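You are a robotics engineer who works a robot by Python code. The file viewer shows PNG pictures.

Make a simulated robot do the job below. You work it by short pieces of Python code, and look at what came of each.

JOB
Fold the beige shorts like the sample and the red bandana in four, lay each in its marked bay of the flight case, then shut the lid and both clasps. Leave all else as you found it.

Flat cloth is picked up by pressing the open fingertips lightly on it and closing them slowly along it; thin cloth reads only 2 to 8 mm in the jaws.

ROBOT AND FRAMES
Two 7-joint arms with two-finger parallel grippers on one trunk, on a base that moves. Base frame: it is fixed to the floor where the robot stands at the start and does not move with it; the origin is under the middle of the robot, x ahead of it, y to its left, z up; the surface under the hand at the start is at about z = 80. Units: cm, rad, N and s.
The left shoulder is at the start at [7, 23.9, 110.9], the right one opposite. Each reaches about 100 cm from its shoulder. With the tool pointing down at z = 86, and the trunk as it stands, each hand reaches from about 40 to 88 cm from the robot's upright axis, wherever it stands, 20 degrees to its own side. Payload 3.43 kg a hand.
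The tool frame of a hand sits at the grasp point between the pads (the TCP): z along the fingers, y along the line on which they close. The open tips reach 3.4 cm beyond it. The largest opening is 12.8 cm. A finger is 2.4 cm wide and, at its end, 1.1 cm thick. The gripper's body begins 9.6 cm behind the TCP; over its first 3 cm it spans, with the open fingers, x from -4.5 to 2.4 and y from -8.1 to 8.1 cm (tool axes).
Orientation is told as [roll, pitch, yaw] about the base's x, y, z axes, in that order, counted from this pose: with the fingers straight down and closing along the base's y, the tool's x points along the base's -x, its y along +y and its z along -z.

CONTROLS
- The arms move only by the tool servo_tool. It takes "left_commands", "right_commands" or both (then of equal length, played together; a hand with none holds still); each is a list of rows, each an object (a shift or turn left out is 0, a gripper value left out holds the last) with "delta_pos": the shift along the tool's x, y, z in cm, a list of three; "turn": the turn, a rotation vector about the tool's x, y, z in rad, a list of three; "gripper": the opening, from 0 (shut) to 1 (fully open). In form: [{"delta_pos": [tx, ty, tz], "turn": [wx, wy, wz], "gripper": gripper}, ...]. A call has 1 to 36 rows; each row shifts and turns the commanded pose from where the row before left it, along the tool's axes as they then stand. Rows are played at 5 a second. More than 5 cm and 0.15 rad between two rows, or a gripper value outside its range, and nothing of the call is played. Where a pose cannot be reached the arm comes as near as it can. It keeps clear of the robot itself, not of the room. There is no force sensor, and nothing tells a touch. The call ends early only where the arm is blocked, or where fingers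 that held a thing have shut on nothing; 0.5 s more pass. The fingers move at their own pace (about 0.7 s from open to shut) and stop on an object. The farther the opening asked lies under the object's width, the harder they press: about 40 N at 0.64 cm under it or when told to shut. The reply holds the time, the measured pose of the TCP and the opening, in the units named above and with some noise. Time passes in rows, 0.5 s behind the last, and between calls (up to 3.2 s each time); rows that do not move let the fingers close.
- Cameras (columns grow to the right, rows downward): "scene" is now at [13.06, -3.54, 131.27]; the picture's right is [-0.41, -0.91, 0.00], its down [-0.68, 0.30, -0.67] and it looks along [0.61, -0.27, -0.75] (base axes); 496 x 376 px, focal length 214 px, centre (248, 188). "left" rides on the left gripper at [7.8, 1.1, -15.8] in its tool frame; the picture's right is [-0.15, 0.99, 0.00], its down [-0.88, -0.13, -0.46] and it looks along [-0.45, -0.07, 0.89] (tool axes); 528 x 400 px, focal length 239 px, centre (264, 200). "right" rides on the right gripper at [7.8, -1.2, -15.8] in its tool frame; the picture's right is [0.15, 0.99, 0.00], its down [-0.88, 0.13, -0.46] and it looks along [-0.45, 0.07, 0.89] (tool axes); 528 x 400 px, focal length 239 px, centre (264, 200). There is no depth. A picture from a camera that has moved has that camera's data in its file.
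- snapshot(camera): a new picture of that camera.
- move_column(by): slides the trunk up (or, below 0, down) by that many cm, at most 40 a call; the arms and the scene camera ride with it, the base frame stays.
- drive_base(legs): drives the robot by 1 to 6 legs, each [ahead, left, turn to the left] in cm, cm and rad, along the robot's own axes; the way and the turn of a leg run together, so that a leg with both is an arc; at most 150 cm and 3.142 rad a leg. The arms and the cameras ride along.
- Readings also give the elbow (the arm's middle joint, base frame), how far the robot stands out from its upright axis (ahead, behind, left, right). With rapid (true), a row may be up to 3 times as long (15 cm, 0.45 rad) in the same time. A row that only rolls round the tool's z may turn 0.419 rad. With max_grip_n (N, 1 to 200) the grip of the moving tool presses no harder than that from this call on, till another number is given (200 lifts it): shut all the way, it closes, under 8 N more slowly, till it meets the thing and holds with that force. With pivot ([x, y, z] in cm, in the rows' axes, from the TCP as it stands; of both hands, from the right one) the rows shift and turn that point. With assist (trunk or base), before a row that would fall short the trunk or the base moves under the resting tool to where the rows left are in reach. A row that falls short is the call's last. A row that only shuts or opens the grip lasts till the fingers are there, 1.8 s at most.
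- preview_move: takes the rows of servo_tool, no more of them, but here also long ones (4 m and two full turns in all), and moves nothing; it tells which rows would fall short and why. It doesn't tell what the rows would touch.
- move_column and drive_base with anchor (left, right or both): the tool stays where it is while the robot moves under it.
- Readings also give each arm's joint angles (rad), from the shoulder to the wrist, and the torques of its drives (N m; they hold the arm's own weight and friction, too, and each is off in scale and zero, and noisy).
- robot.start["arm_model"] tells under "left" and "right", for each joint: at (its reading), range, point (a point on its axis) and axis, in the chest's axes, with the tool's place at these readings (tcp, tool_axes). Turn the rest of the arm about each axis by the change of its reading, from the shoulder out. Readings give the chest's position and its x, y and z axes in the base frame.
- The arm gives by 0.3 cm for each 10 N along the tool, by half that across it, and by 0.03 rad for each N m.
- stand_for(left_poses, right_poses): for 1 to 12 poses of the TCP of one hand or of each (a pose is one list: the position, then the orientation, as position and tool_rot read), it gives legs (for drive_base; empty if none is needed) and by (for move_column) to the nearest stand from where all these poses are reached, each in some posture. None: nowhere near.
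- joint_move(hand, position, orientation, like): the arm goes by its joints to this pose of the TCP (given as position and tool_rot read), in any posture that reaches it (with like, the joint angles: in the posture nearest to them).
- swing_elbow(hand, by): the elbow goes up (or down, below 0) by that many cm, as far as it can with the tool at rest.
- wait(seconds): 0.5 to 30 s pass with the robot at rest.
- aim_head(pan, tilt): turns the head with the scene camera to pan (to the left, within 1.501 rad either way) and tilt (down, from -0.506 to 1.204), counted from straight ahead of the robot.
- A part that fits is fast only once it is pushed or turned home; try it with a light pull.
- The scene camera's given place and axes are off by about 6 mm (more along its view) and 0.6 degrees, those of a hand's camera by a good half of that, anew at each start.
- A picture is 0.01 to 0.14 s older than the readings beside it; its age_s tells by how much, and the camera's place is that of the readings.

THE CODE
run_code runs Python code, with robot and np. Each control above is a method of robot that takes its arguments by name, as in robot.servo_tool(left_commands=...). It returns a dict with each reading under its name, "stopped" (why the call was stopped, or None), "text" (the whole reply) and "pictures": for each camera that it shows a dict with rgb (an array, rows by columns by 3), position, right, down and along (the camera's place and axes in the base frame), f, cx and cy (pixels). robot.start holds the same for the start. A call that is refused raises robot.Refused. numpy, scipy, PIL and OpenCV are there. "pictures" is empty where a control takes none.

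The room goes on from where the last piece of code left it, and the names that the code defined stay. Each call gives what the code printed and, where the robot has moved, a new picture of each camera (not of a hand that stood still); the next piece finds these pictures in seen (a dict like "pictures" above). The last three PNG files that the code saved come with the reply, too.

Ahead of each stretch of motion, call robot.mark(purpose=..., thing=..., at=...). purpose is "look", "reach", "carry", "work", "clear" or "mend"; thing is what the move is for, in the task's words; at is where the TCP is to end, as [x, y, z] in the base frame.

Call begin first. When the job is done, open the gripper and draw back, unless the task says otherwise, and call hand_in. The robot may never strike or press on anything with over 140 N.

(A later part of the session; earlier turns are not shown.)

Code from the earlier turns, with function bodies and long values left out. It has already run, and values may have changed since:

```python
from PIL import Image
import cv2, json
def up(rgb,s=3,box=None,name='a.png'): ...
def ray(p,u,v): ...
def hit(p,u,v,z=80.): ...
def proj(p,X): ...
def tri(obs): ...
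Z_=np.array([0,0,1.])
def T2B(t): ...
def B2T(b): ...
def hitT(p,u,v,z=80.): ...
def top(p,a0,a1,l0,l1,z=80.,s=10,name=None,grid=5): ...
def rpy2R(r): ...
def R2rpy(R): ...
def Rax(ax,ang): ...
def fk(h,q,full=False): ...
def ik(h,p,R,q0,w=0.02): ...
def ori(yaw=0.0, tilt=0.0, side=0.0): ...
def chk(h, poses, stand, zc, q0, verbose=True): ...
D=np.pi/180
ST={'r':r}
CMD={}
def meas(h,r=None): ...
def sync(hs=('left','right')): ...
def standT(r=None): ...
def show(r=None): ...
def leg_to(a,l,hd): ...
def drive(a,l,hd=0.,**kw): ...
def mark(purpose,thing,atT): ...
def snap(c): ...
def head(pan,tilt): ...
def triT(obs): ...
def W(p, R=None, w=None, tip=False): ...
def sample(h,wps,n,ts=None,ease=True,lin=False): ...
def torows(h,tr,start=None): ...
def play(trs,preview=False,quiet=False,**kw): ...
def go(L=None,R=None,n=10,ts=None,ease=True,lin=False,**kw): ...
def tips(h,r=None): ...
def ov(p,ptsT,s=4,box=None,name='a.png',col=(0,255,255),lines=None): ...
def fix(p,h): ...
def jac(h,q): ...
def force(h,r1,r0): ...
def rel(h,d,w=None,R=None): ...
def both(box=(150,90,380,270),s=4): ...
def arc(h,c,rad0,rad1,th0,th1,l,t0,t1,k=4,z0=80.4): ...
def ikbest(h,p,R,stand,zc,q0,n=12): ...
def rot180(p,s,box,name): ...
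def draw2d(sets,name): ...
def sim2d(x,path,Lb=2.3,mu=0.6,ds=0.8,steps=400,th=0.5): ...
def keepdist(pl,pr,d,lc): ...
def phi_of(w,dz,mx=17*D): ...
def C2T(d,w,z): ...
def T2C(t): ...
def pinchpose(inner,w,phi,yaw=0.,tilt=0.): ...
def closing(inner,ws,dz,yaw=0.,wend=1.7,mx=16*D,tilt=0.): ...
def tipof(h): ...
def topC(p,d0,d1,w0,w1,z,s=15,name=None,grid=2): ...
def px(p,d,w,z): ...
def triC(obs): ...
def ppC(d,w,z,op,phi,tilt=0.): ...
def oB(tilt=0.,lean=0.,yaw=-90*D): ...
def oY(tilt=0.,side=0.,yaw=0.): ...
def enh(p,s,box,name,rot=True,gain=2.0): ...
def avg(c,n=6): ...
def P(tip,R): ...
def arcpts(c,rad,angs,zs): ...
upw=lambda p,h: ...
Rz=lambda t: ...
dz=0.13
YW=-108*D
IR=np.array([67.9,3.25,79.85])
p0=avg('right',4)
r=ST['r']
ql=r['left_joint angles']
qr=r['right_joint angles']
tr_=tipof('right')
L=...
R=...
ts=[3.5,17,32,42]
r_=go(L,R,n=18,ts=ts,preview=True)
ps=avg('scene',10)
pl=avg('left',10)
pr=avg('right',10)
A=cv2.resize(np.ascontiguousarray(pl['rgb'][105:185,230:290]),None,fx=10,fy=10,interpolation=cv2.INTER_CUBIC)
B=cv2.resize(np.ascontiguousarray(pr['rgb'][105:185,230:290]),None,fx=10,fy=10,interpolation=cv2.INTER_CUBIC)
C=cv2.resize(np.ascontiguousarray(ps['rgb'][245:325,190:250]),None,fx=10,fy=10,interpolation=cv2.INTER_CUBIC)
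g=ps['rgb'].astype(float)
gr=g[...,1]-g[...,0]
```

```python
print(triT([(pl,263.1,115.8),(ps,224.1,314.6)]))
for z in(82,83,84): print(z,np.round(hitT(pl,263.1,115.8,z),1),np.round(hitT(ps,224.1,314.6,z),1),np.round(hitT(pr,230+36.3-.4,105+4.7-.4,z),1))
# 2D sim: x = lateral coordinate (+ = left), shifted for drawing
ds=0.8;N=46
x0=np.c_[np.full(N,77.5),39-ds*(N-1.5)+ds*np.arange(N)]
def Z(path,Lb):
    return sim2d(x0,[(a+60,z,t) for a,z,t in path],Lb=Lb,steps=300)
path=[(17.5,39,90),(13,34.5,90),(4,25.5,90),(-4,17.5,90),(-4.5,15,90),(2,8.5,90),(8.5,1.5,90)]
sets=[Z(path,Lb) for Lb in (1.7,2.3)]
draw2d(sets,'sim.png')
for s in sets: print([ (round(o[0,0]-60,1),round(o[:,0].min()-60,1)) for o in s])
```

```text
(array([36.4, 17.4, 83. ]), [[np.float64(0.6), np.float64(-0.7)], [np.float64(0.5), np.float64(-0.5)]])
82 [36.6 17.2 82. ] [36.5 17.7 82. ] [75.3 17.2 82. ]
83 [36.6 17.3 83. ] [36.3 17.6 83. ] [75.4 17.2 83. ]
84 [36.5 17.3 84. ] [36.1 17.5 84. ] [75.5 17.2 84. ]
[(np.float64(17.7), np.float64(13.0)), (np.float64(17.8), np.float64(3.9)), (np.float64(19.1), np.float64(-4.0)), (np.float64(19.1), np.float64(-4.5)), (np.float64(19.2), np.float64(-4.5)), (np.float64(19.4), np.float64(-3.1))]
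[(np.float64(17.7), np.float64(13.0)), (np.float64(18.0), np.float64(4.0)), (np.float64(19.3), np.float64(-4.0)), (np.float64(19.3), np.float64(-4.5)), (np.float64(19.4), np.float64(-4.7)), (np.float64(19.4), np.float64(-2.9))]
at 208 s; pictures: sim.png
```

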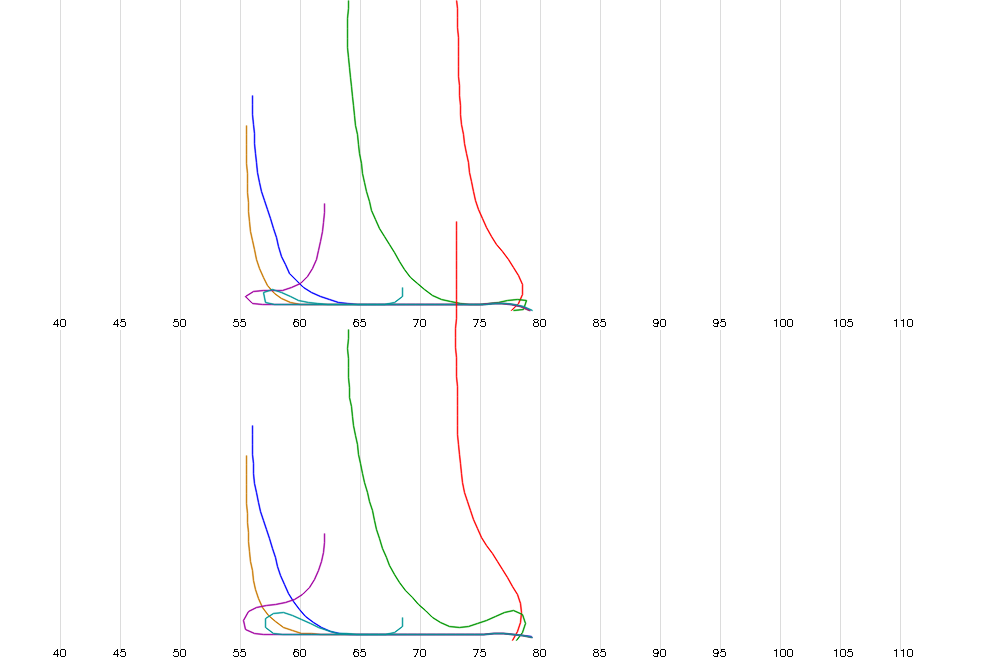

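```python
x0=np.c_[np.full(N,70-17.5),39-ds*(N-1.5)+ds*np.arange(N)]
def Z(path,Lb):
    return sim2d(x0,[(70-a,z,t) for a,z,t in path],Lb=Lb,steps=700)
path=[(17.5,39,90),(14.5,36.3,90),(9.5,33.3,90),(2,25.8,90),(-5.3,18.5,90),(-4.3,15.5,90),(3,8.5,100),(10,1.5,110)]
sets=[Z(path,Lb) for Lb in (1.6,2.3)]
draw2d(sets,'sim.png')
for s in sets: print([ (round(70-o[0,0],1),round(70-o[:,0].max(),1)) for o in s])
```

```text
[(np.float64(14.5), np.float64(14.5)), (np.float64(14.3), np.float64(9.5)), (np.float64(14.0), np.float64(2.0)), (np.float64(14.0), np.float64(-5.3)), (np.float64(14.0), np.float64(-4.3)), (np.float64(14.0), np.float64(-4.4)), (np.float64(14.0), np.float64(-3.5))]
[(np.float64(14.5), np.float64(14.5)), (np.float64(14.3), np.float64(9.5)), (np.float64(15.5), np.float64(2.0)), (np.float64(15.5), np.float64(-5.3)), (np.float64(15.5), np.float64(-5.8)), (np.float64(15.5), np.float64(-5.5)), (np.float64(15.5), np.float64(-4.2))]
at 208 s; pictures: sim.png
```

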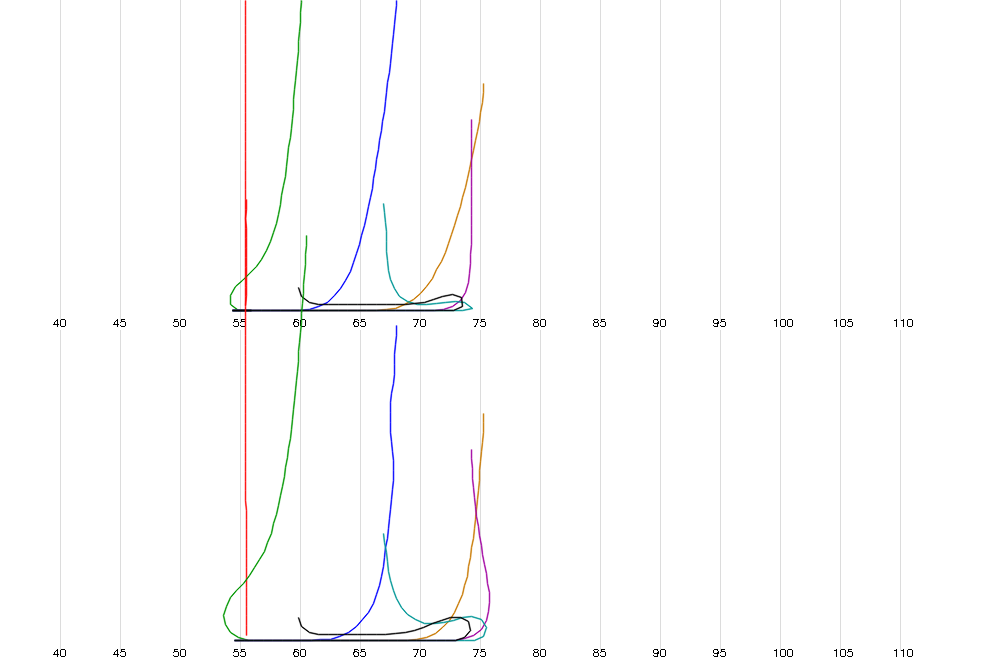

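```python
def sim2c(x,traj,Lb=2.3,mu=0.7,ds=0.8,th=0.4,damp=1.0,every=2):
    # traj: rows (x,z,angle deg) at 5 Hz ; fold assumed at max x
    N=len(x);x=x.copy();v=np.zeros_like(x);g=981.;dt=0.0004;B=Lb**3*g;ks=3.0e6
    D2=np.zeros((N-2,N))
    for i in range(N-2): D2[i,i:i+3]=[1,-2,1]
    K=B/ds**4*D2.T@D2;out=[];traj=np.array(traj,float);idx=np.arange(N)
    for k in range(len(traj)-1):
        for j in range(500):
            u=(j+1)/500;h=traj[k]*(1-u)+traj[k+1]*u
            f=-K@(x+0.0002*v);f[:,1]-=g
            e=x[1:]-x[:-1];n=np.linalg.norm(e,axis=1,keepdims=True);t=ks*(n-ds)*e/n
            f[:-1]+=t;f[1:]-=t
            v=(v+dt*f)*(1-dt*damp)
            ia=np.argmax(x[:,0]);fl=np.where((idx>ia+1)&(ia>8),th,0.)
            pen=(x[:,1]+dt*v[:,1]<fl);dv=np.where(pen,np.minimum((fl-x[:,1])/dt,5)-v[:,1],0);dv=np.maximum(dv,0)
            v[:,1]+=dv;v[:,0]-=np.sign(v[:,0])*np.minimum(abs(v[:,0]),mu*dv)
            x+=dt*v
            d=np.array([np.cos(h[2]*D),np.sin(h[2]*D)])
            x[-1]=h[:2]+d*ds/2;x[-2]=h[:2]-d*ds/2;v[-2:]=0
        if k%every==every-1: out.append(x.copy())
    out.append(x.copy())
    return out
def lay1(lz,n,ts=None):
    L=[W((40.4,l,z),oY(t*D),tip=True) for l,z,t in lz];R=[W((74.1,l,z),oB(0,0,-180*D),tip=True) for l,z,t in lz]
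    return L,R
lz=[(13.5,117,-4),(7.5,113.8,-3),(1,107.3,-2),(-7.5,98.8,0)]
L,R=lay1(lz,0)
trj=sample('right',R,17)
traj=[(70-17.5,39,90)]+[(70-p[1],p[2]-3.4-80,90) for p,_,_ in trj]
traj+= [traj[-1]]*2
sets=[sim2c(x0,traj,Lb,mu) for Lb,mu in ((1.5,0.7),(2.3,0.7),(2.0,1.1))]
draw2d(sets,'sim.png')
for s in sets: print([ (round(70-o[0,0],1)) for o in s])
```

```text
[np.float64(17.1), np.float64(13.7), np.float64(11.3), np.float64(10.2), np.float64(10.2), np.float64(10.2), np.float64(10.2), np.float64(10.2), np.float64(10.2), np.float64(10.2)]
[np.float64(17.1), np.float64(13.5), np.float64(10.9), np.float64(10.8), np.float64(10.8), np.float64(10.8), np.float64(10.8), np.float64(10.8), np.float64(10.8), np.float64(10.8)]
[np.float64(17.1), np.float64(13.6), np.float64(11.3), np.float64(11.2), np.float64(11.2), np.float64(11.2), np.float64(11.2), np.float64(11.2), np.float64(11.2), np.float64(11.2)]
at 208 s; pictures: sim.png
```

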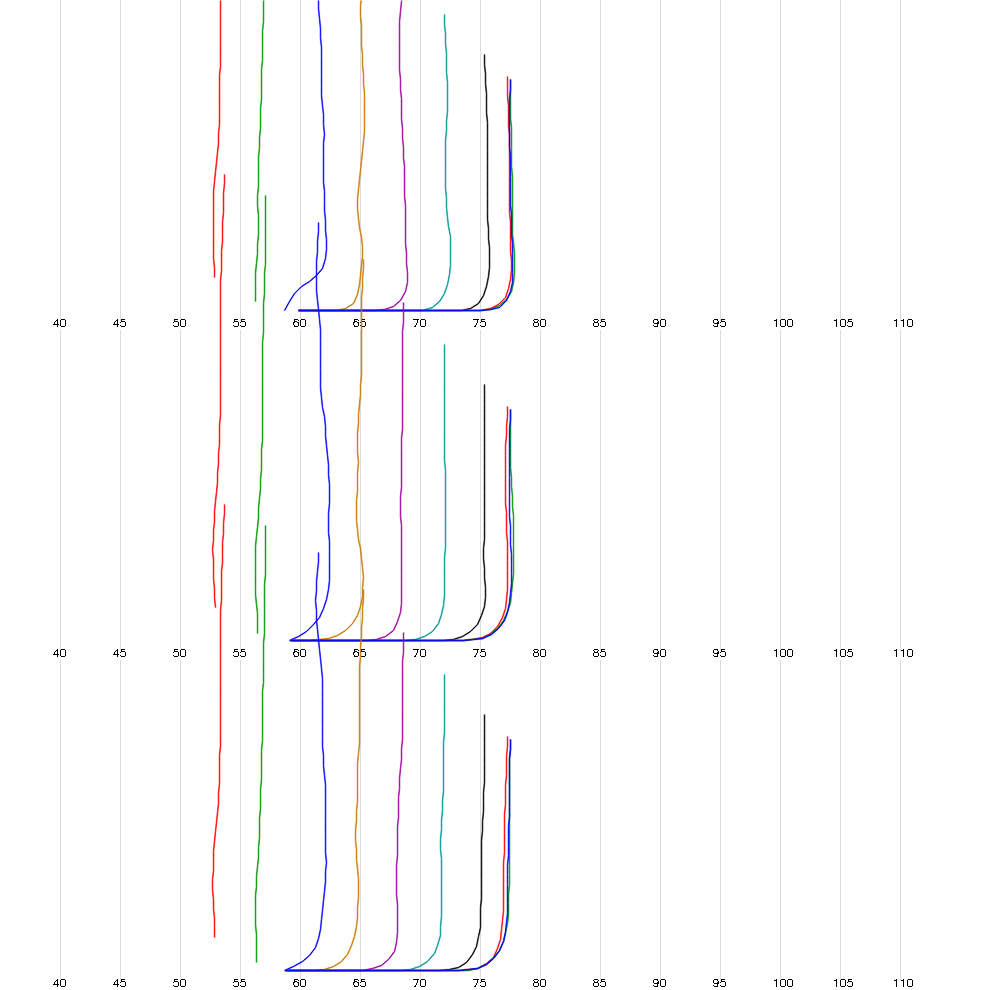

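```python
lz=[(14.0,117,-4),(8.5,113.8,-3),(1.5,106.8,-2),(-7.5,97.8,0)]
L,R=lay1(lz,0)
ts=[4.0,10.4,20.3,33]
r_=go(L,R,n=17,ts=ts,preview=True)
if 'every row' in r_['text']:
    mark('mend','red bandana',R[-1][0])
    go(L,R,n=17,ts=ts)
    ps=avg('scene',6);pl=avg('left',6);pr=avg('right',6)
    a=top(pl,30,82,-14,18,z=80.1,s=14,grid=2);b=top(pr,30,82,-14,18,z=80.1,s=14,grid=2);c=top(ps,30,82,-14,18,z=80.1,s=14,grid=2)
    Image.fromarray(np.hstack([a,b,c])).save('t.png')
```

```text
rows 17 max step 2.52 turn 0.008
every row is in reach
rows 17 max step 2.52 turn 0.008
t 212.5 stopped None stand [7.813e+00 9.790e+00 3.000e-03] chest z 140.0
  left [ 40.37  -7.59 101.1 ] tip [40.37 -7.58 97.7 ] w 0.21   meas-cmd [-0.03 -0.09 -0.1 ] rot [ 0.003 -0.    -0.001]
     q [1.253, -0.182, -1.756, 1.892, 1.232, -1.56, 2.103] tau [22.61, -3.1, 8.86, 1.38, 0.19, -0.04, 0.09] elb [ 54.  23. 126.]
  right [ 74.13  -7.64 101.17] tip [74.13 -7.64 97.77] w 0.21   meas-cmd [ 0.03 -0.14 -0.03] rot [ 0.     0.002 -0.003]
     q [1.265, 0.539, -1.477, 1.499, -1.831, 1.487, 0.963] tau [28.91, 1.69, 10.18, 3.57, 0.05, -0.21, 0.01] elb [ 52. -33. 129.]
at 213 s; pictures: scene, right, left, t.png
```

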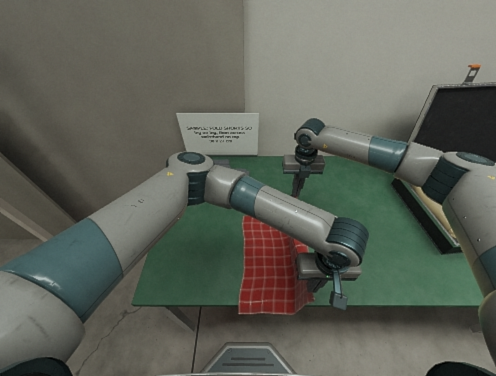

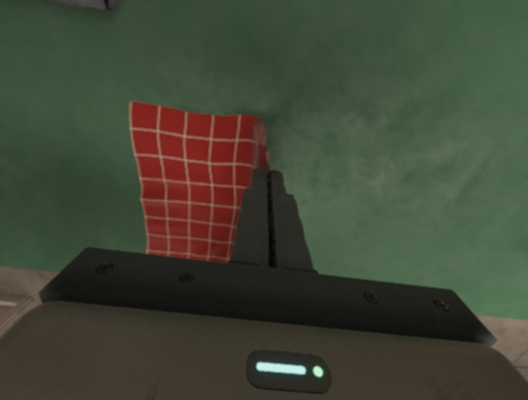

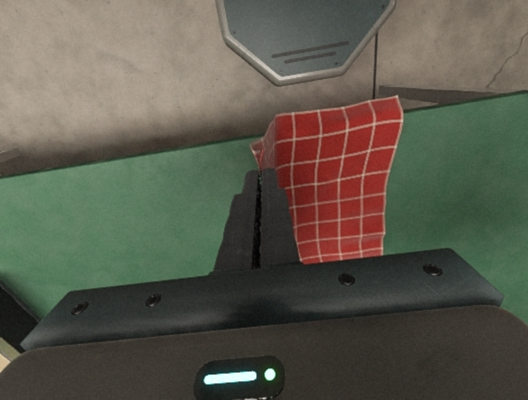

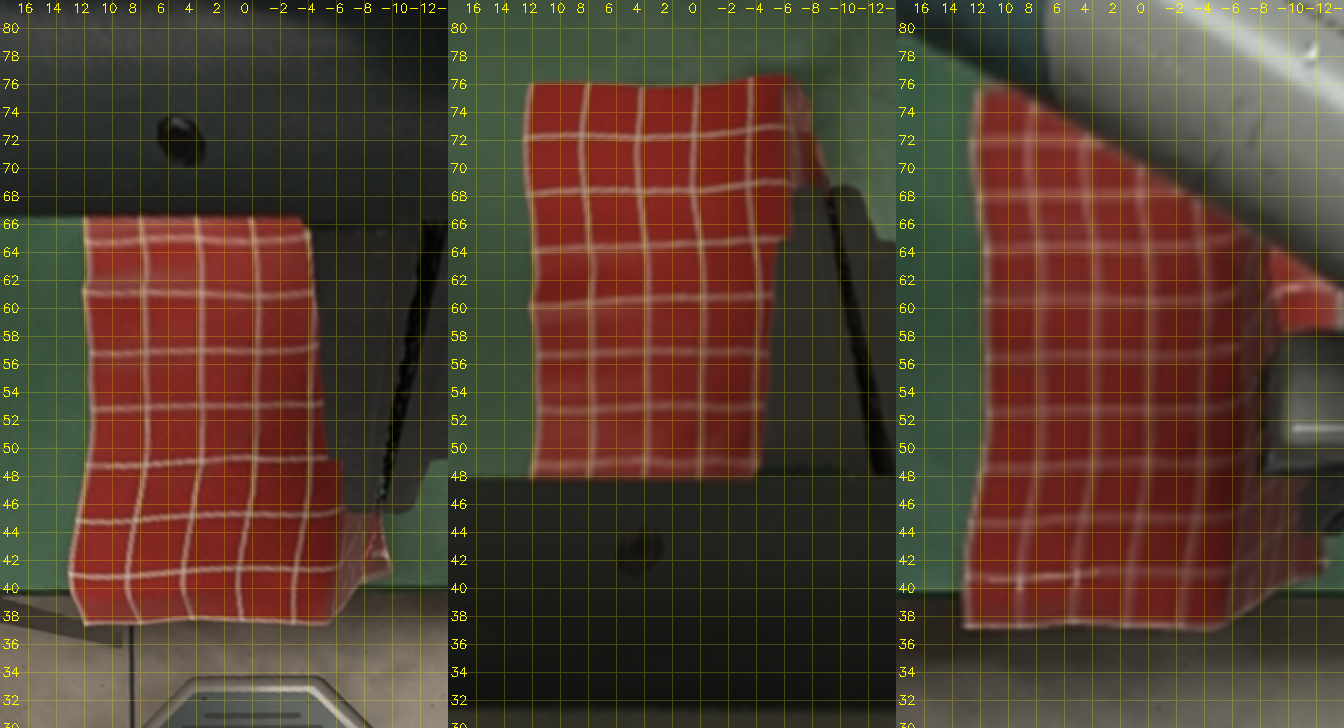

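```python
L=[W((40.3,-5.0,95.0),oY(0),tip=True),W((40.2,1.5,88.6),oY(0),tip=True),W((40.2,7.7,81.9),oY(0,3*D),tip=True)]
R=[W((74.0,-5.2,95.0),oY(0,-3*D,-180*D),tip=True),W((73.9,1.0,88.6),oY(0,-12*D,-180*D),tip=True),W((73.8,7.2,82.0),oY(0,-22*D,-180*D),tip=True)]
ts=[3.8,12.9,22]
r_=go(L,R,n=12,ts=ts,preview=True)
if 'every row' in r_['text']:
    mark('mend','red bandana',R[-1][0])
    go(L,R,n=12,ts=ts)
    ps=avg('scene',6);pl=avg('left',6);pr=avg('right',6)
    a=top(fix(pl,'left'),30,82,-14,18,z=80.4,s=14,grid=2);b=top(fix(pr,'right'),30,82,-14,18,z=80.4,s=14,grid=2);c=top(ps,30,82,-14,18,z=80.4,s=14,grid=2)
    Image.fromarray(np.hstack([a,b,c])).save('t.png')
    both((60,60,400,280),2.4)
```

```text
rows 12 max step 2.47 turn 0.045
every row is in reach
rows 12 max step 2.47 turn 0.045
t 216.4 stopped None stand [7.813e+00 9.790e+00 3.000e-03] chest z 139.99
  left [40.18  7.5  85.31] tip [40.17  7.68 81.91] w 0.21   meas-cmd [-0.02 -0.02  0.01] rot [ 0.002  0.002 -0.003]
     q [1.084, 0.119, -2.032, 1.969, 0.93, -1.389, 2.035] tau [20.66, -2.4, 7.09, 2.91, 0.25, 0.07, 0.11] elb [ 52.  36. 119.]
  right [73.86  8.41 85.11] tip [73.87  7.15 81.95] w 0.21   meas-cmd [ 0.06 -0.07 -0.04] rot [ 0.007 -0.004 -0.002]
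     q [1.11, -0.108, -1.71, 0.747, -2.061, 1.494, 0.998] tau [29.4, -3.53, 6.21, 2.85, -0.25, 0.3, -0.04] elb [ 53.  -6. 121.]
at 216 s; pictures: scene, right, left, t.png, hands.png
```

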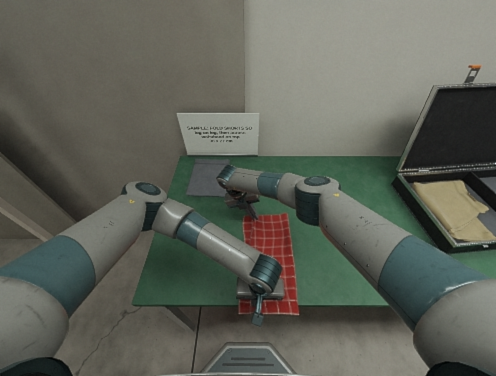

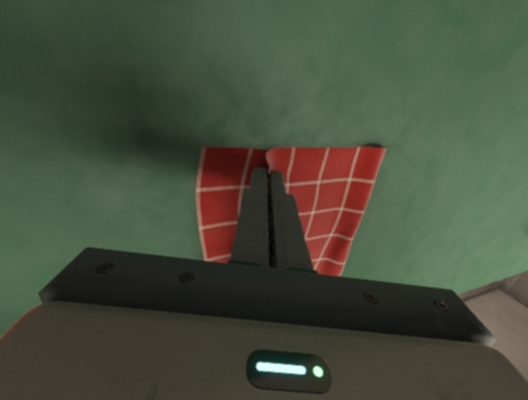

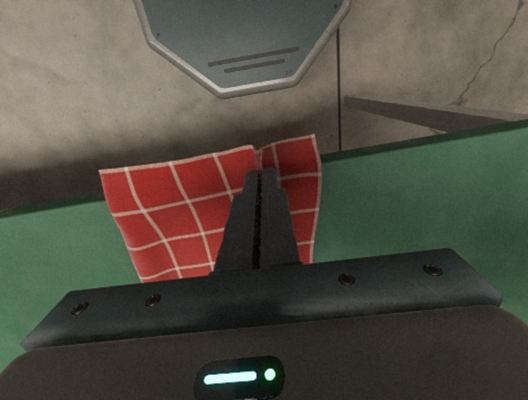

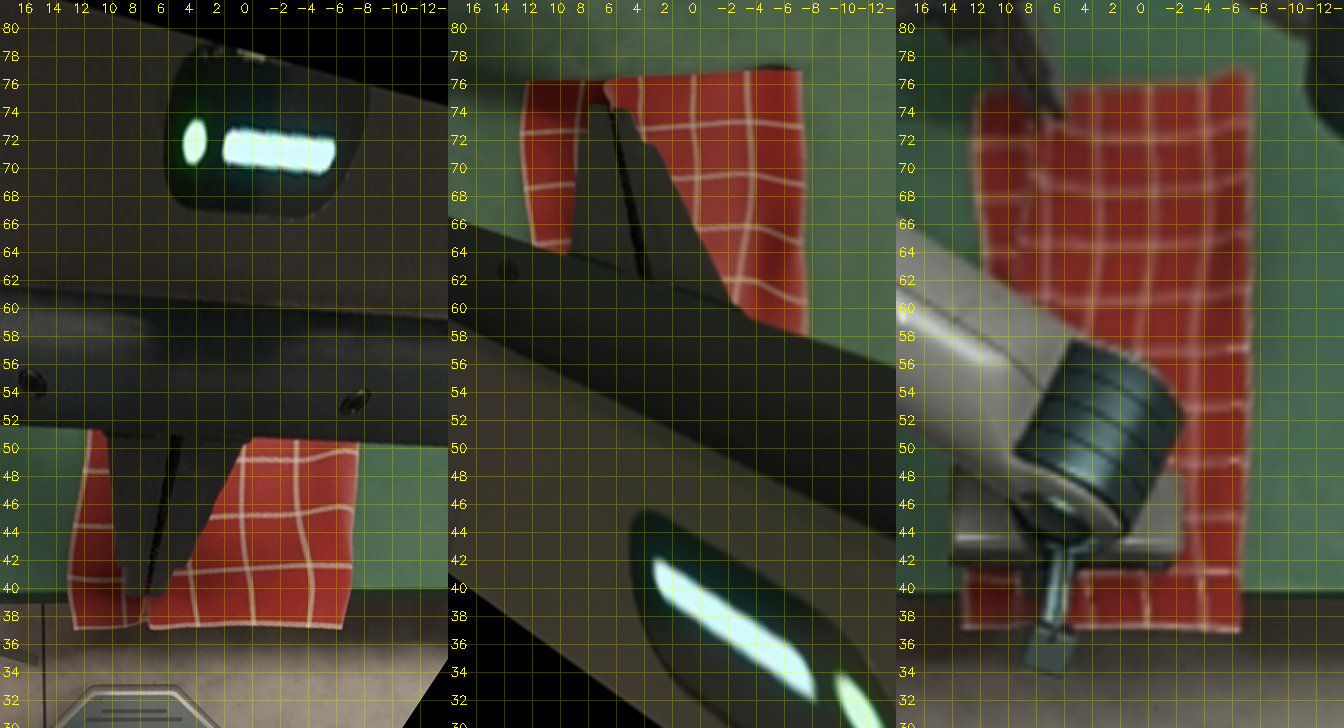

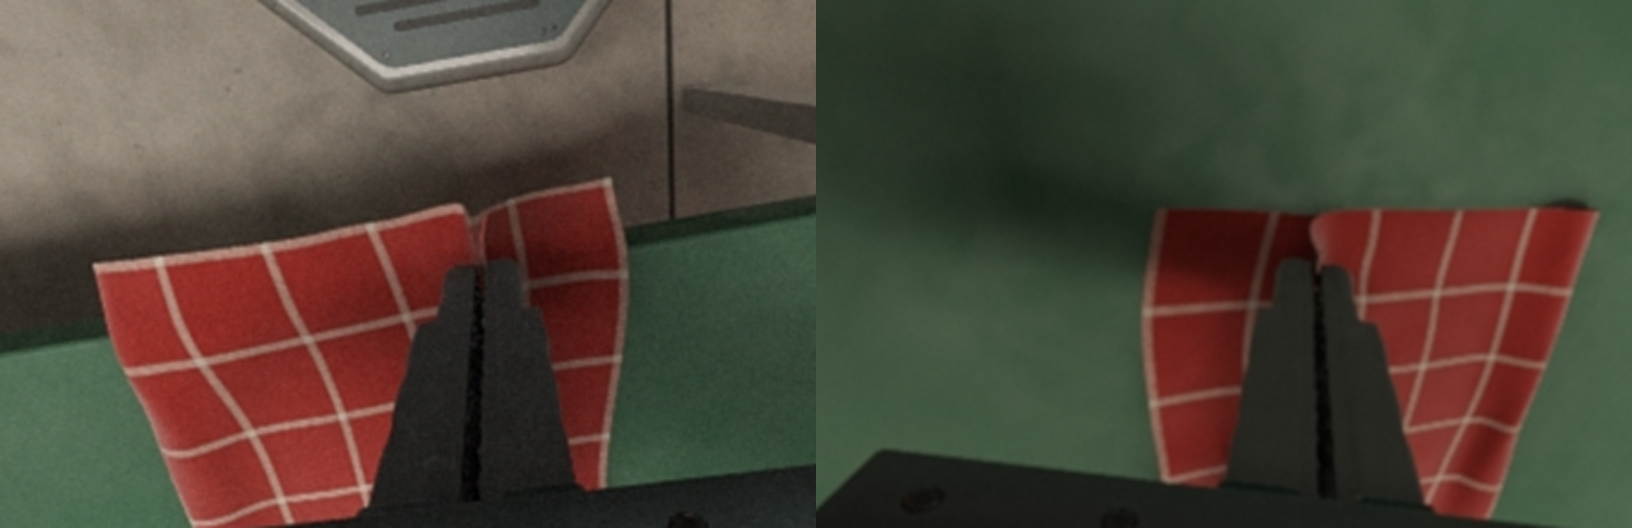

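```python
L=[W((40.1,9.2,81.9),oY(0,3*D),2.4,tip=True),W((40.1,11.6,82.0),oY(0,2*D),5.5,tip=True),W((40.0,14.0,82.6),oY(0,0*D),6.2,tip=True),W((39.5,15.5,85),oY(0,0*D,-6*D),6.2,tip=True)]
R=[W((73.8,8.5,82.0),oY(0,-19*D,-180*D),2.4,tip=True),W((73.8,11.0,82.0),oY(0,-12*D,-180*D),5.5,tip=True),W((73.8,14.5,82.3),oY(0,-6*D,-180*D),6.2,tip=True),W((73.2,16.5,85),oY(0,-2*D,-176*D),6.2,tip=True)]
ts=[2,4,6,8]
r_=go(L,R,n=8,ts=ts,ease=False,preview=True)
if 'every row' in r_['text']:
    mark('mend','red bandana',R[-1][0])
    go(L,R,n=8,ts=ts,ease=False)
    ps=avg('scene',6);pl=avg('left',6);pr=avg('right',6)
    a=top(fix(pl,'left'),30,82,-14,18,z=80.4,s=14,grid=2);b=top(fix(pr,'right'),30,82,-14,18,z=80.4,s=14,grid=2);c=top(ps,30,82,-14,18,z=80.4,s=14,grid=2)
    Image.fromarray(np.hstack([a,b,c])).save('t.png')
    both((60,60,470,280),2)
```

```text
rows 8 max step 1.96 turn 0.061
every row is in reach
rows 8 max step 1.96 turn 0.061
t 218.6 stopped None stand [7.813e+00 9.790e+00 3.000e-03] chest z 139.99
  left [39.52 15.47 88.42] tip [39.51 15.46 85.02] w 6.21   meas-cmd [ 0.02 -0.03  0.02] rot [-0.003  0.002 -0.003]
     q [1.164, 0.325, -2.089, 2.204, 0.853, -1.335, 1.963] tau [21.52, 0.07, 6.41, 3.47, 0.2, -0.11, 0.13] elb [ 52.  45. 122.]
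  right [73.26 16.48 88.38] tip [73.27 16.38 84.98] w 6.21   meas-cmd [ 0.06 -0.14 -0.02] rot [ 0.004 -0.002 -0.003]
     q [1.124, -0.037, -1.573, 0.946, -1.972, 1.351, 0.972] tau [29.24, -2.95, 8.09, 4.18, 0.16, -0.17, -0.09] elb [ 54.  -9. 122.]
at 219 s; pictures: scene, right, left, t.png, hands.png
```

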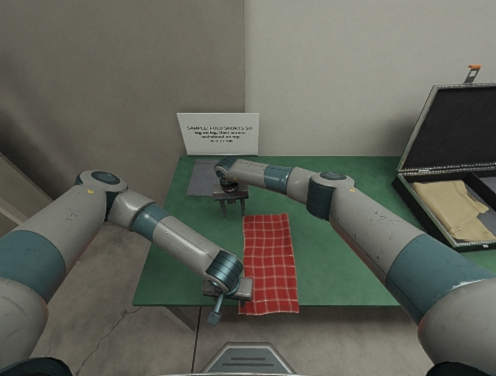

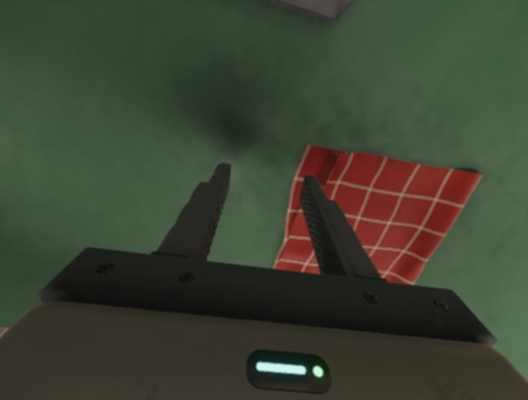

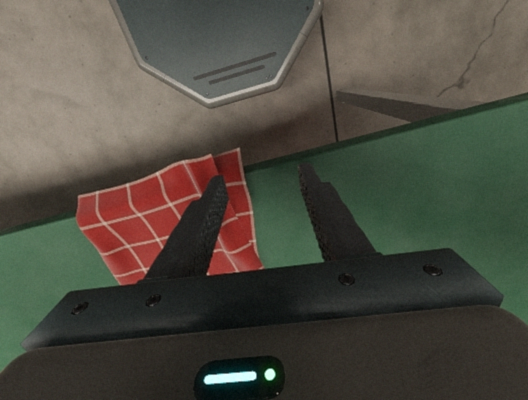

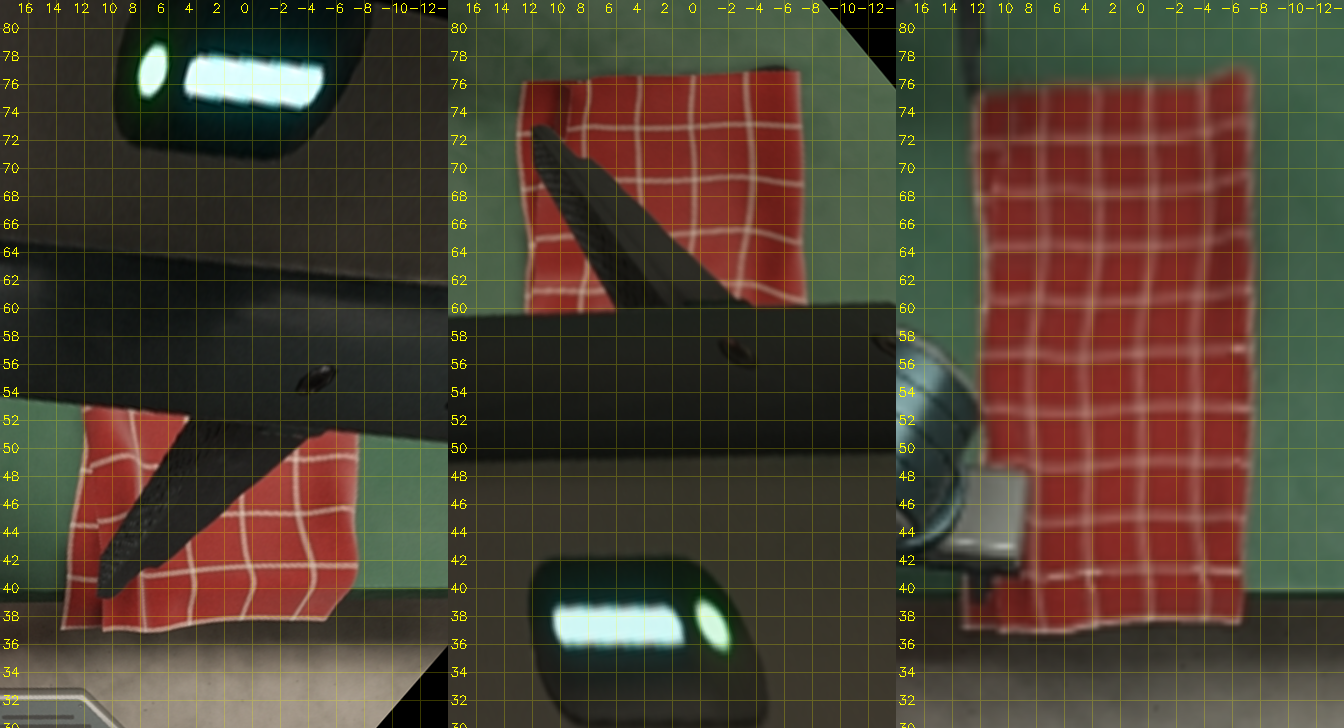

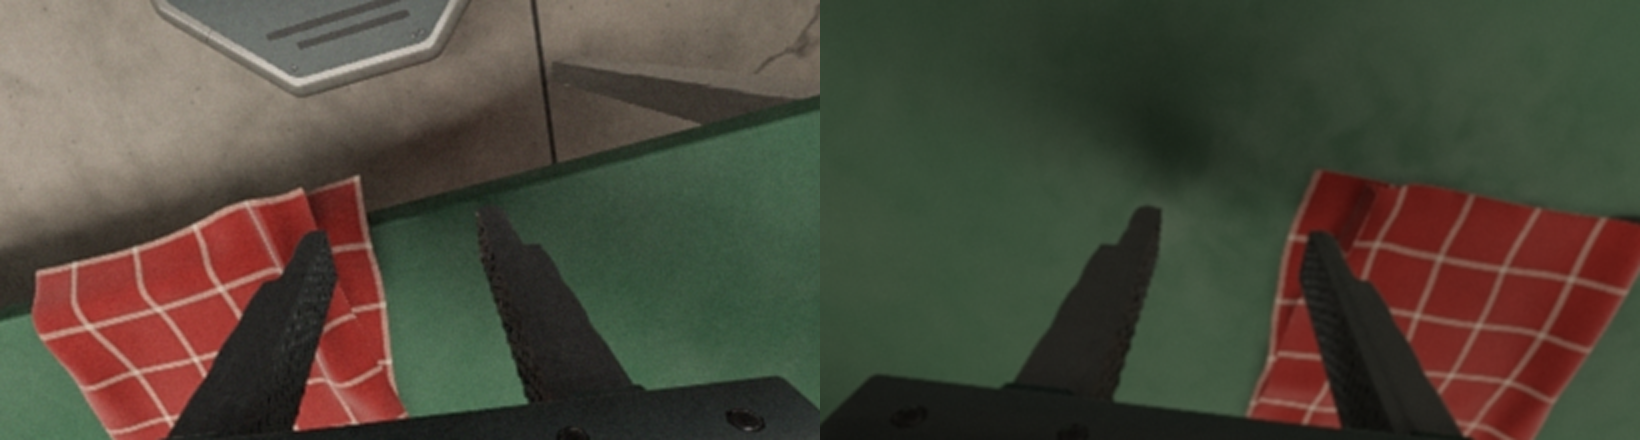

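```python
pl=avg('left',14);pr=avg('right',14);ps=avg('scene',14)
enh(pl,8,(160,135,280,285),'l.png',rot=True,gain=1.7);enh(pr,8,(260,130,380,280),'r.png',rot=False,gain=2.2)
enh(ps,12,(228,265,308,325),'s.png',rot=False,gain=1.8)
```

```text
at 219 s; pictures: l.png, r.png, s.png
```

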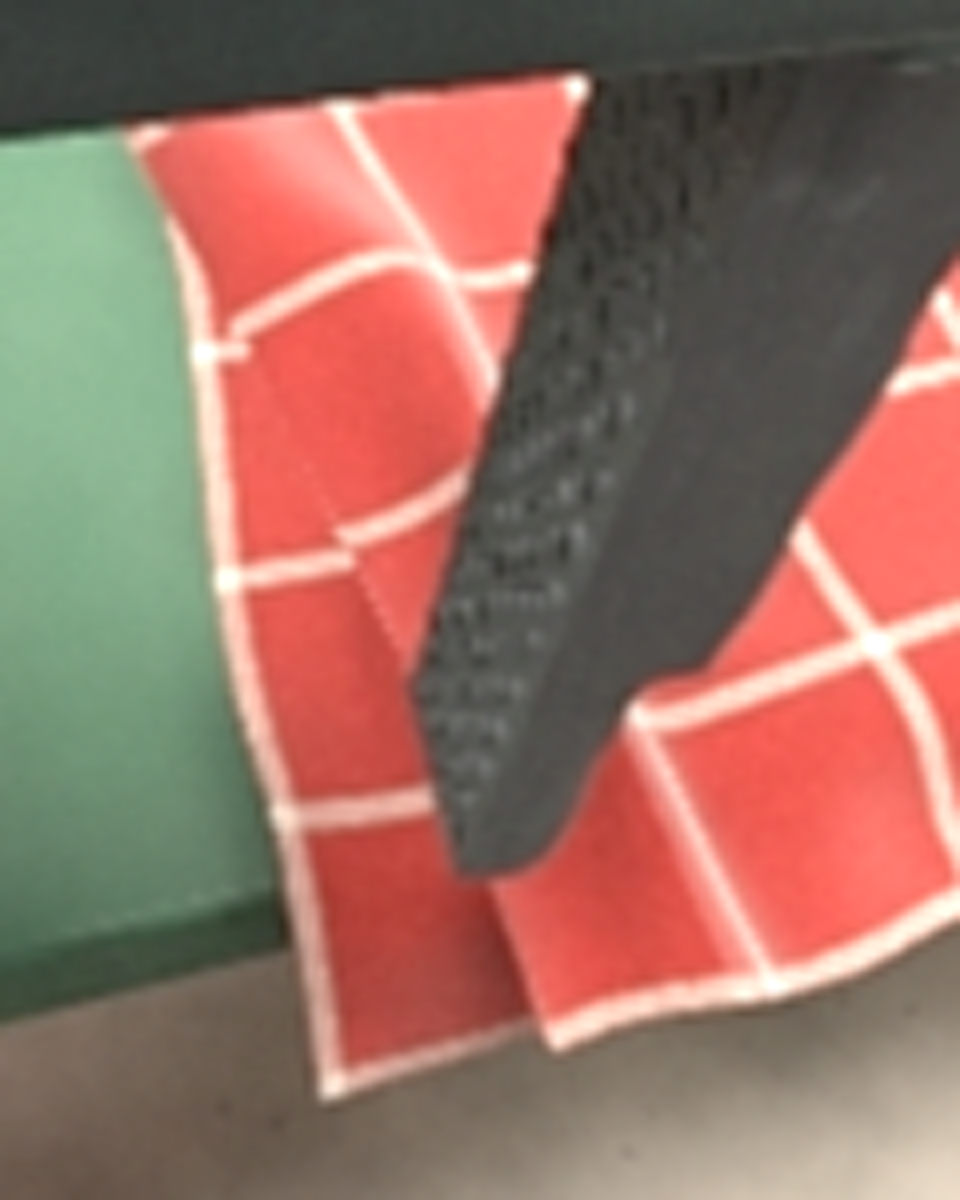

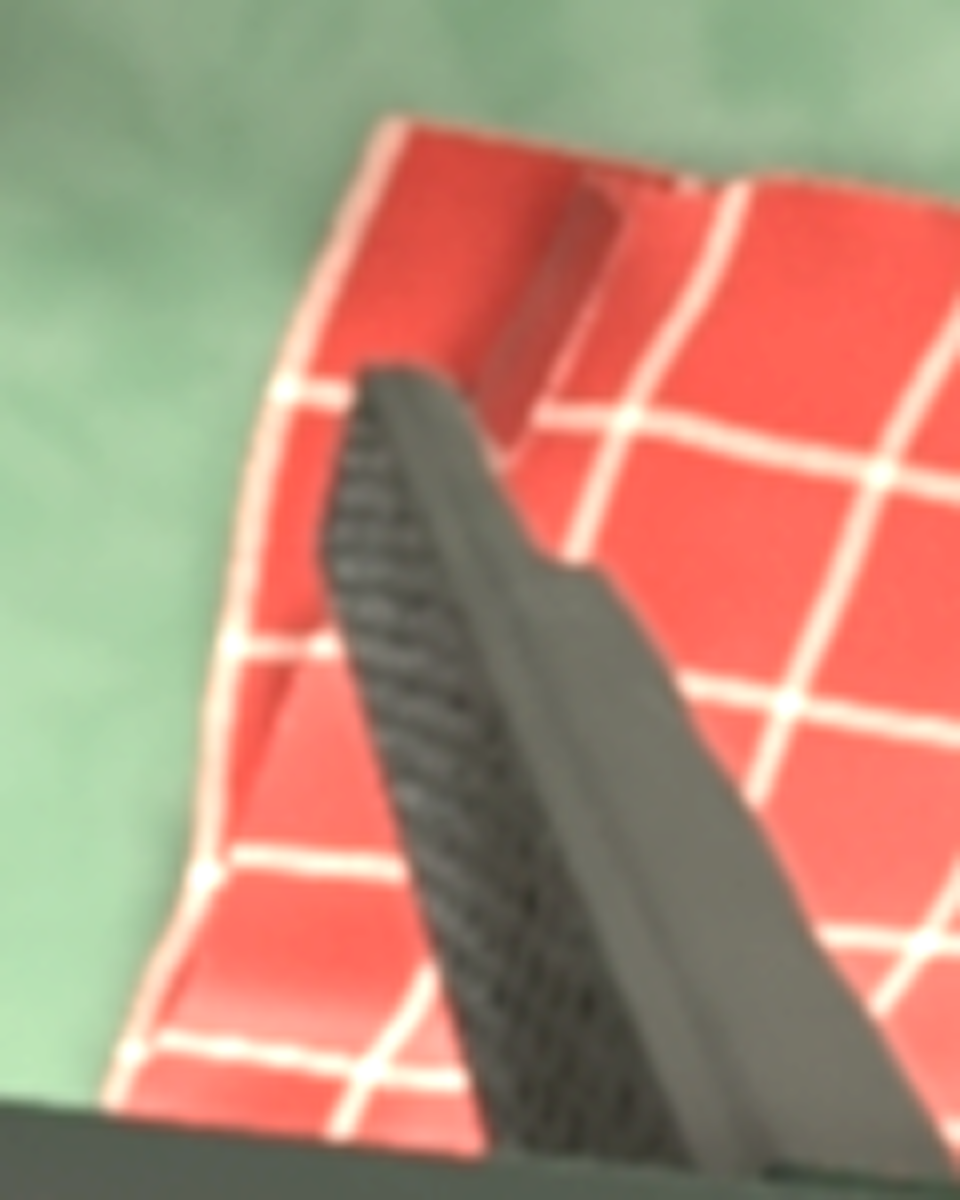

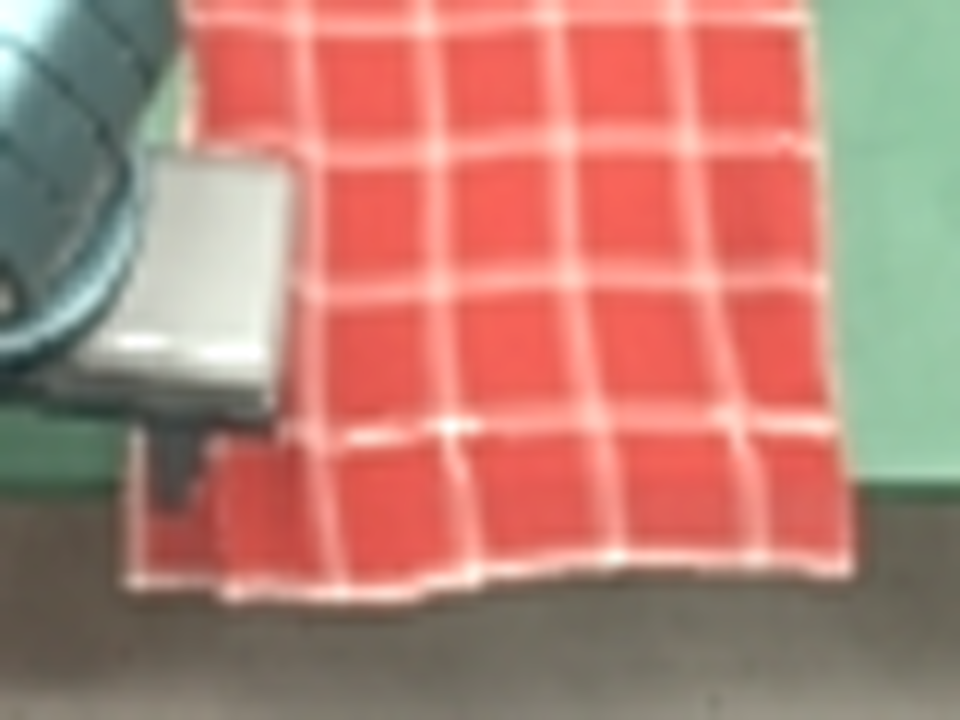

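```python
fl=fix(pl,'left')
def Lp(x,y): return (280-x/8-0.5,285-y/8-0.5)
def Sp(x,y): return (228+x/12-0.5,265+y/12-0.5)
for nm,l_,s_ in (('K4',(328,1098),(130,587)),('K1',(555,1050),(228,602)),('v4',(772,995),(340,598))):
    print(nm,triT([(fl,*Lp(*l_)),(ps,*Sp(*s_))]))
for nm,l_,s_ in (('v8',(197,166.5),(475,583)),('v12',(168,178),(618,563)),('v16',(128,185),(758,565)),('fold',(78.5,196),(853,575))):
    print(nm,np.round(hitT(ps,*Sp(*s_),79),1))
up(pl['rgb'],6,(60,135,260,240),'l.png')
def ppN(inner,w,phi,lean=0.,wcmd=None):
    R=oB(phi,lean)
    return W(np.array(inner,float)-R[:,1]*w/2+Z_*1.2*abs(np.sin(lean)),R,w if wcmd is None else wcmd,tip=True)
IL=np.array([41.85,9.5,80.03]);IR=np.array([41.9,-4.8,80.03])
hl=ppN(IL+(0,0,4),6.8,27*D,-3*D);hr=ppN(IR+(0,0,4),6.8,27*D,5*D)
L=[W((39.2,14.5,86.5),Rz(-35*D)@oY(4*D,6*D),6.4,tip=True),hl]
R=[W((64,7,89),oB(5*D,0,-150*D),6.4,tip=True),W((46,-3.5,88),oB(19*D,4*D,-108*D),6.6,tip=True),hr]
tl_=sample('left',L,16);tr2=sample('right',R,16)
r_=play({'left':tl_,'right':tr2},preview=True)
```

```text
K4 (array([37.5, 13.3, 78.2]), [[np.float64(-0.0), np.float64(0.1)], [np.float64(-0.0), np.float64(0.0)]])
K1 (array([36.9, 10.5, 79.9]), [[np.float64(-0.3), np.float64(-0.7)], [np.float64(-0.0), np.float64(-0.3)]])
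v4 (array([37. ,  7.4, 79.8]), [[np.float64(-0.1), np.float64(-0.1)], [np.float64(-0.0), np.float64(-0.1)]])
v8 [37.5  3.7 79. ]
v12 [38.  -0.4 79. ]
v16 [38.  -4.3 79. ]
fold [37.7 -6.9 79. ]
rows 16 max step 3.85 turn 0.131
right hand would fall short: row 13, 14, 15 (row 13: joint 5 at its end (1 is at the shoulder); short by 2.2 cm and 0.087 rad; another posture of the arm reaches the last pose; with assist the robot looks for a place from which the rows are in reach)
at 219 s; pictures: scene, l.png
```

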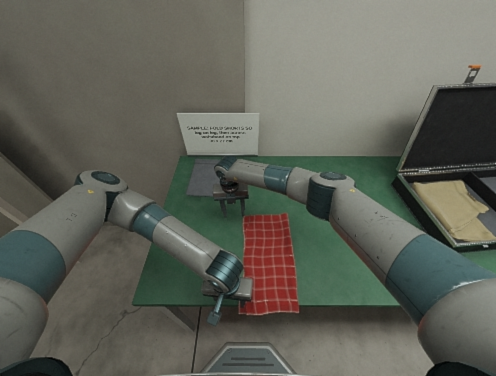

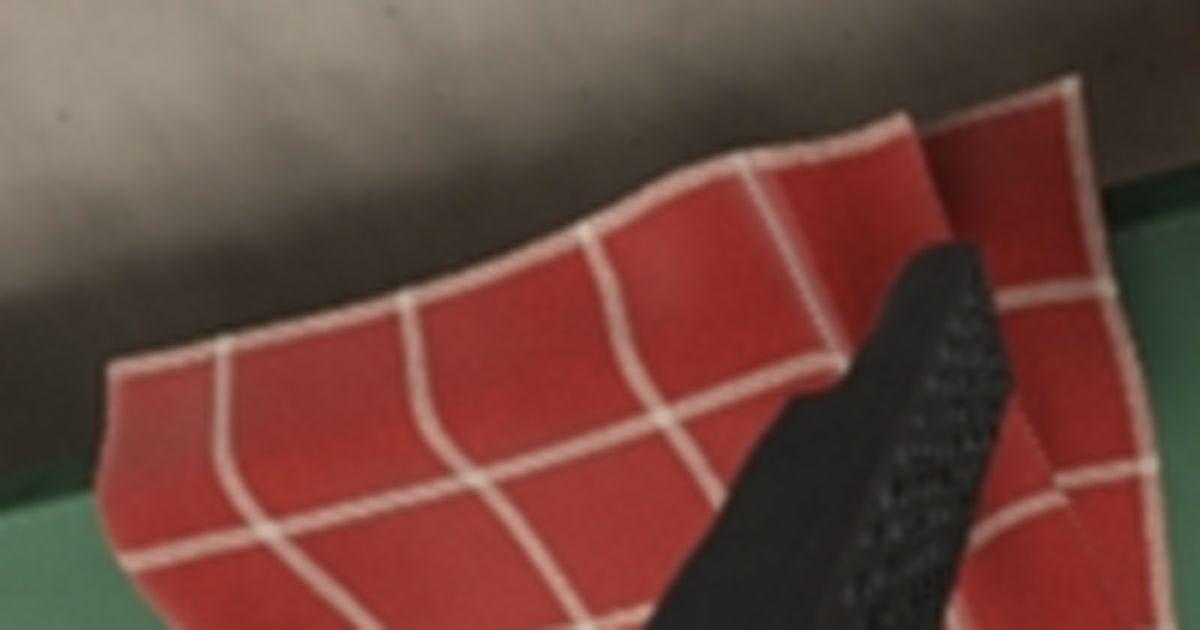

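```python
for nm,l_,s_ in (('v8',(157.2,172.5),(475,583)),('v12',(127.2,183.2),(618,563)),('v16',(96.8,191.2),(758,565)),('fold',(78.2,195.8),(853,575))):
    print(nm,triT([(fl,*l_),(ps,*Sp(*s_))]))
r=ST['r'];ql=r['left_joint angles'];qr=r['right_joint angles']
for stand,zc in (((7.8,9.8,0),140),((-2,3,0),140),((-2,3,0),130),((-8,3,0),140),((0,9.8,0),132)):
    print(stand,zc)
    chk('right',[L_[:2] for L_ in R]+[ppN(IR,6.8,27*D,5*D)[:2],P((52,-4.8,124),oB(0,5*D))],stand,zc,qr)
    chk('left',[hl[:2],ppN(IL,6.8,27*D,-3*D)[:2],P((52,9.5,124),oB(0,-3*D))],stand,zc,ql)
```

```text
v8 (array([37.7,  3.7, 78.8]), [[np.float64(-0.6), np.float64(-1.2)], [np.float64(-0.1), np.float64(-0.5)]])
v12 (array([38.2, -0.4, 78.6]), [[np.float64(-0.3), np.float64(-0.5)], [np.float64(-0.0), np.float64(-0.2)]])
v16 (array([38.1, -4.3, 78.7]), [[np.float64(-0.4), np.float64(-0.7)], [np.float64(-0.0), np.float64(-0.3)]])
fold (array([38. , -7. , 78.5]), [[np.float64(-0.9), np.float64(-1.5)], [np.float64(-0.1), np.float64(-0.7)]])
(7.8, 9.8, 0) 140
right [64.  7. 92.] err 0.00 [ 1.16  0.33 -1.67  1.67 -2.07  1.37  0.89] elbow [ 53. -25. 123.]
right [45. -4. 91.] err 0.00 [ 1.08  0.62 -2.04  2.37 -2.74  1.45  0.71] elbow [ 46. -37. 122.]
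right [37. -5. 86.] err 4.55 [ 1.19  0.22 -2.55  2.35 -2.84  1.58  1.  ] elbow [ 53. -22. 122.]
right [37. -5. 82.] err 5.36 [ 1.14  0.21 -2.55  2.23 -2.84  1.51  0.97] elbow [ 52. -21. 120.]
right [ 52.  -5. 127.] err 0.00 [ 1.81  0.74 -1.52  2.27 -1.29  1.53 -0.03] elbow [ 48. -41. 148.]
left [37. 10. 86.] err 0.00 [ 1.2  -0.18 -2.55  2.18  0.46 -1.57  1.21] elbow [ 53.  24. 123.]
left [37. 10. 82.] err 0.00 [ 1.11 -0.12 -2.55  2.07  0.38 -1.54  1.13] elbow [ 52.  27. 119.]
left [ 52.  10. 127.] err 0.00 [ 1.69  0.32 -1.38  2.09  1.77 -1.66  0.22] elbow [ 56.  44. 146.]
(-2, 3, 0) 140
right [64.  7. 92.] err 0.00 [ 1.19  0.08 -1.62  1.17 -1.98  1.32  0.63] elbow [ 45. -21. 124.]
right [45. -4. 91.] err 0.00 [ 1.14  0.47 -1.9   2.1  -2.52  1.35  0.57] elbow [ 41. -38. 123.]
right [37. -5. 86.] err 0.48 [ 1.33  0.15 -2.55  2.17 -2.84  1.32  1.  ] elbow [ 46. -26. 127.]
right [37. -5. 82.] err 1.27 [ 1.26  0.14 -2.55  2.06 -2.84  1.28  0.97] elbow [ 45. -25. 125.]
right [ 52.  -5. 127.] err 0.00 [ 1.77  0.53 -1.54  1.91 -1.34  1.55 -0.17] elbow [ 43. -40. 148.]
left [37. 10. 86.] err 0.00 [ 1.33  0.1  -2.55  2.15  0.35 -1.35  1.02] elbow [ 46.  29. 127.]
left [37. 10. 82.] err 0.00 [ 1.24  0.11 -2.55  2.05  0.3  -1.31  0.98] elbow [ 45.  30. 124.]
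left [ 52.  10. 127.] err 0.00 [ 1.76  0.48 -1.53  1.89  1.78 -1.59 -0.15] elbow [ 44.  44. 148.]
(-2, 3, 0) 130
right [64.  7. 92.] err 0.00 [ 1.31  0.13 -1.55  1.32 -1.9   1.46  0.69] elbow [ 47. -23. 119.]
right [45. -4. 91.] err 0.00 [ 1.28  0.49 -1.79  2.26 -2.34  1.49  0.59] elbow [ 43. -38. 118.]
right [37. -5. 86.] err 0.00 [ 1.16  0.45 -2.05  2.4  -2.76  1.61  0.53] elbow [ 41. -37. 113.]
right [37. -5. 82.] err 0.00 [ 1.11  0.45 -2.1   2.32 -2.84  1.54  0.52] elbow [ 40. -37. 111.]
right [ 52.  -5. 127.] err 0.00 [ 1.7   0.45 -1.17  1.8  -1.31  1.89 -0.14] elbow [ 44. -37. 137.]
left [37. 10. 86.] err 0.00 [ 1.59  0.01 -2.55  2.38  0.49 -1.35  1.16] elbow [ 48.  26. 128.]
left [37. 10. 82.] err 0.00 [ 1.47  0.05 -2.55  2.29  0.43 -1.36  1.1 ] elbow [ 48.  27. 123.]
left [ 52.  10. 127.] err 0.00 [ 1.89  0.45 -1.43  1.78  1.93 -1.72 -0.18] elbow [ 43.  43. 143.]
(-8, 3, 0) 140
right [64.  7. 92.] err 0.00 [ 1.2  -0.03 -1.57  0.84 -1.93  1.28  0.4 ] elbow [ 39. -17. 125.]
right [45. -4. 91.] err 0.00 [ 1.14  0.47 -1.81  1.95 -2.45  1.28  0.41] elbow [ 35. -38. 123.]
right [37. -5. 86.] err 0.00 [ 1.07  0.46 -2.06  2.06 -2.84  1.32  0.41] elbow [ 33. -38. 120.]
right [37. -5. 82.] err 0.28 [ 1.31  0.19 -2.53  1.96 -2.84  1.13  0.9 ] elbow [ 40. -27. 127.]
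right [ 52.  -5. 127.] err 0.00 [ 1.77  0.48 -1.57  1.71 -1.35  1.56 -0.33] elbow [ 38. -38. 148.]
left [37. 10. 86.] err 0.00 [ 1.41  0.11 -2.55  2.04  0.4  -1.17  0.96] elbow [ 41.  30. 131.]
left [37. 10. 82.] err 0.00 [ 1.32  0.12 -2.55  1.94  0.35 -1.15  0.93] elbow [ 40.  30. 127.]
left [ 52.  10. 127.] err 0.00 [ 1.78  0.43 -1.58  1.68  1.78 -1.58 -0.31] elbow [ 39.  42. 148.]
(0, 9.8, 0) 132
right [64.  7. 92.] err 0.00 [ 1.28  0.29 -1.57  1.5  -1.92  1.44  0.71] elbow [ 47. -23. 120.]
right [45. -4. 91.] err 0.00 [ 1.22  0.68 -1.83  2.35 -2.44  1.44  0.52] elbow [ 40. -39. 119.]
right [37. -5. 86.] err 1.23 [ 1.27  0.54 -2.29  2.45 -2.84  1.49  0.63] elbow [ 43. -34. 119.]
right [37. -5. 82.] err 2.29 [ 1.32  0.41 -2.43  2.35 -2.84  1.4   0.78] elbow [ 45. -29. 120.]
right [ 52.  -5. 127.] err 0.00 [ 1.87  0.67 -1.44  1.94 -1.21  1.69 -0.24] elbow [ 41. -38. 143.]
left [37. 10. 86.] err 0.00 [ 1.52 -0.15 -2.47  2.26  0.6  -1.38  1.19] elbow [ 49.  25. 127.]
left [37. 10. 82.] err 0.00 [ 1.44 -0.16 -2.53  2.18  0.54 -1.36  1.18] elbow [ 48.  25. 124.]
left [ 52.  10. 127.] err 0.00 [ 1.85  0.31 -1.41  1.78  1.89 -1.7  -0.05] elbow [ 47.  44. 144.]
at 219 s; pictures: none, as the robot has not moved
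```

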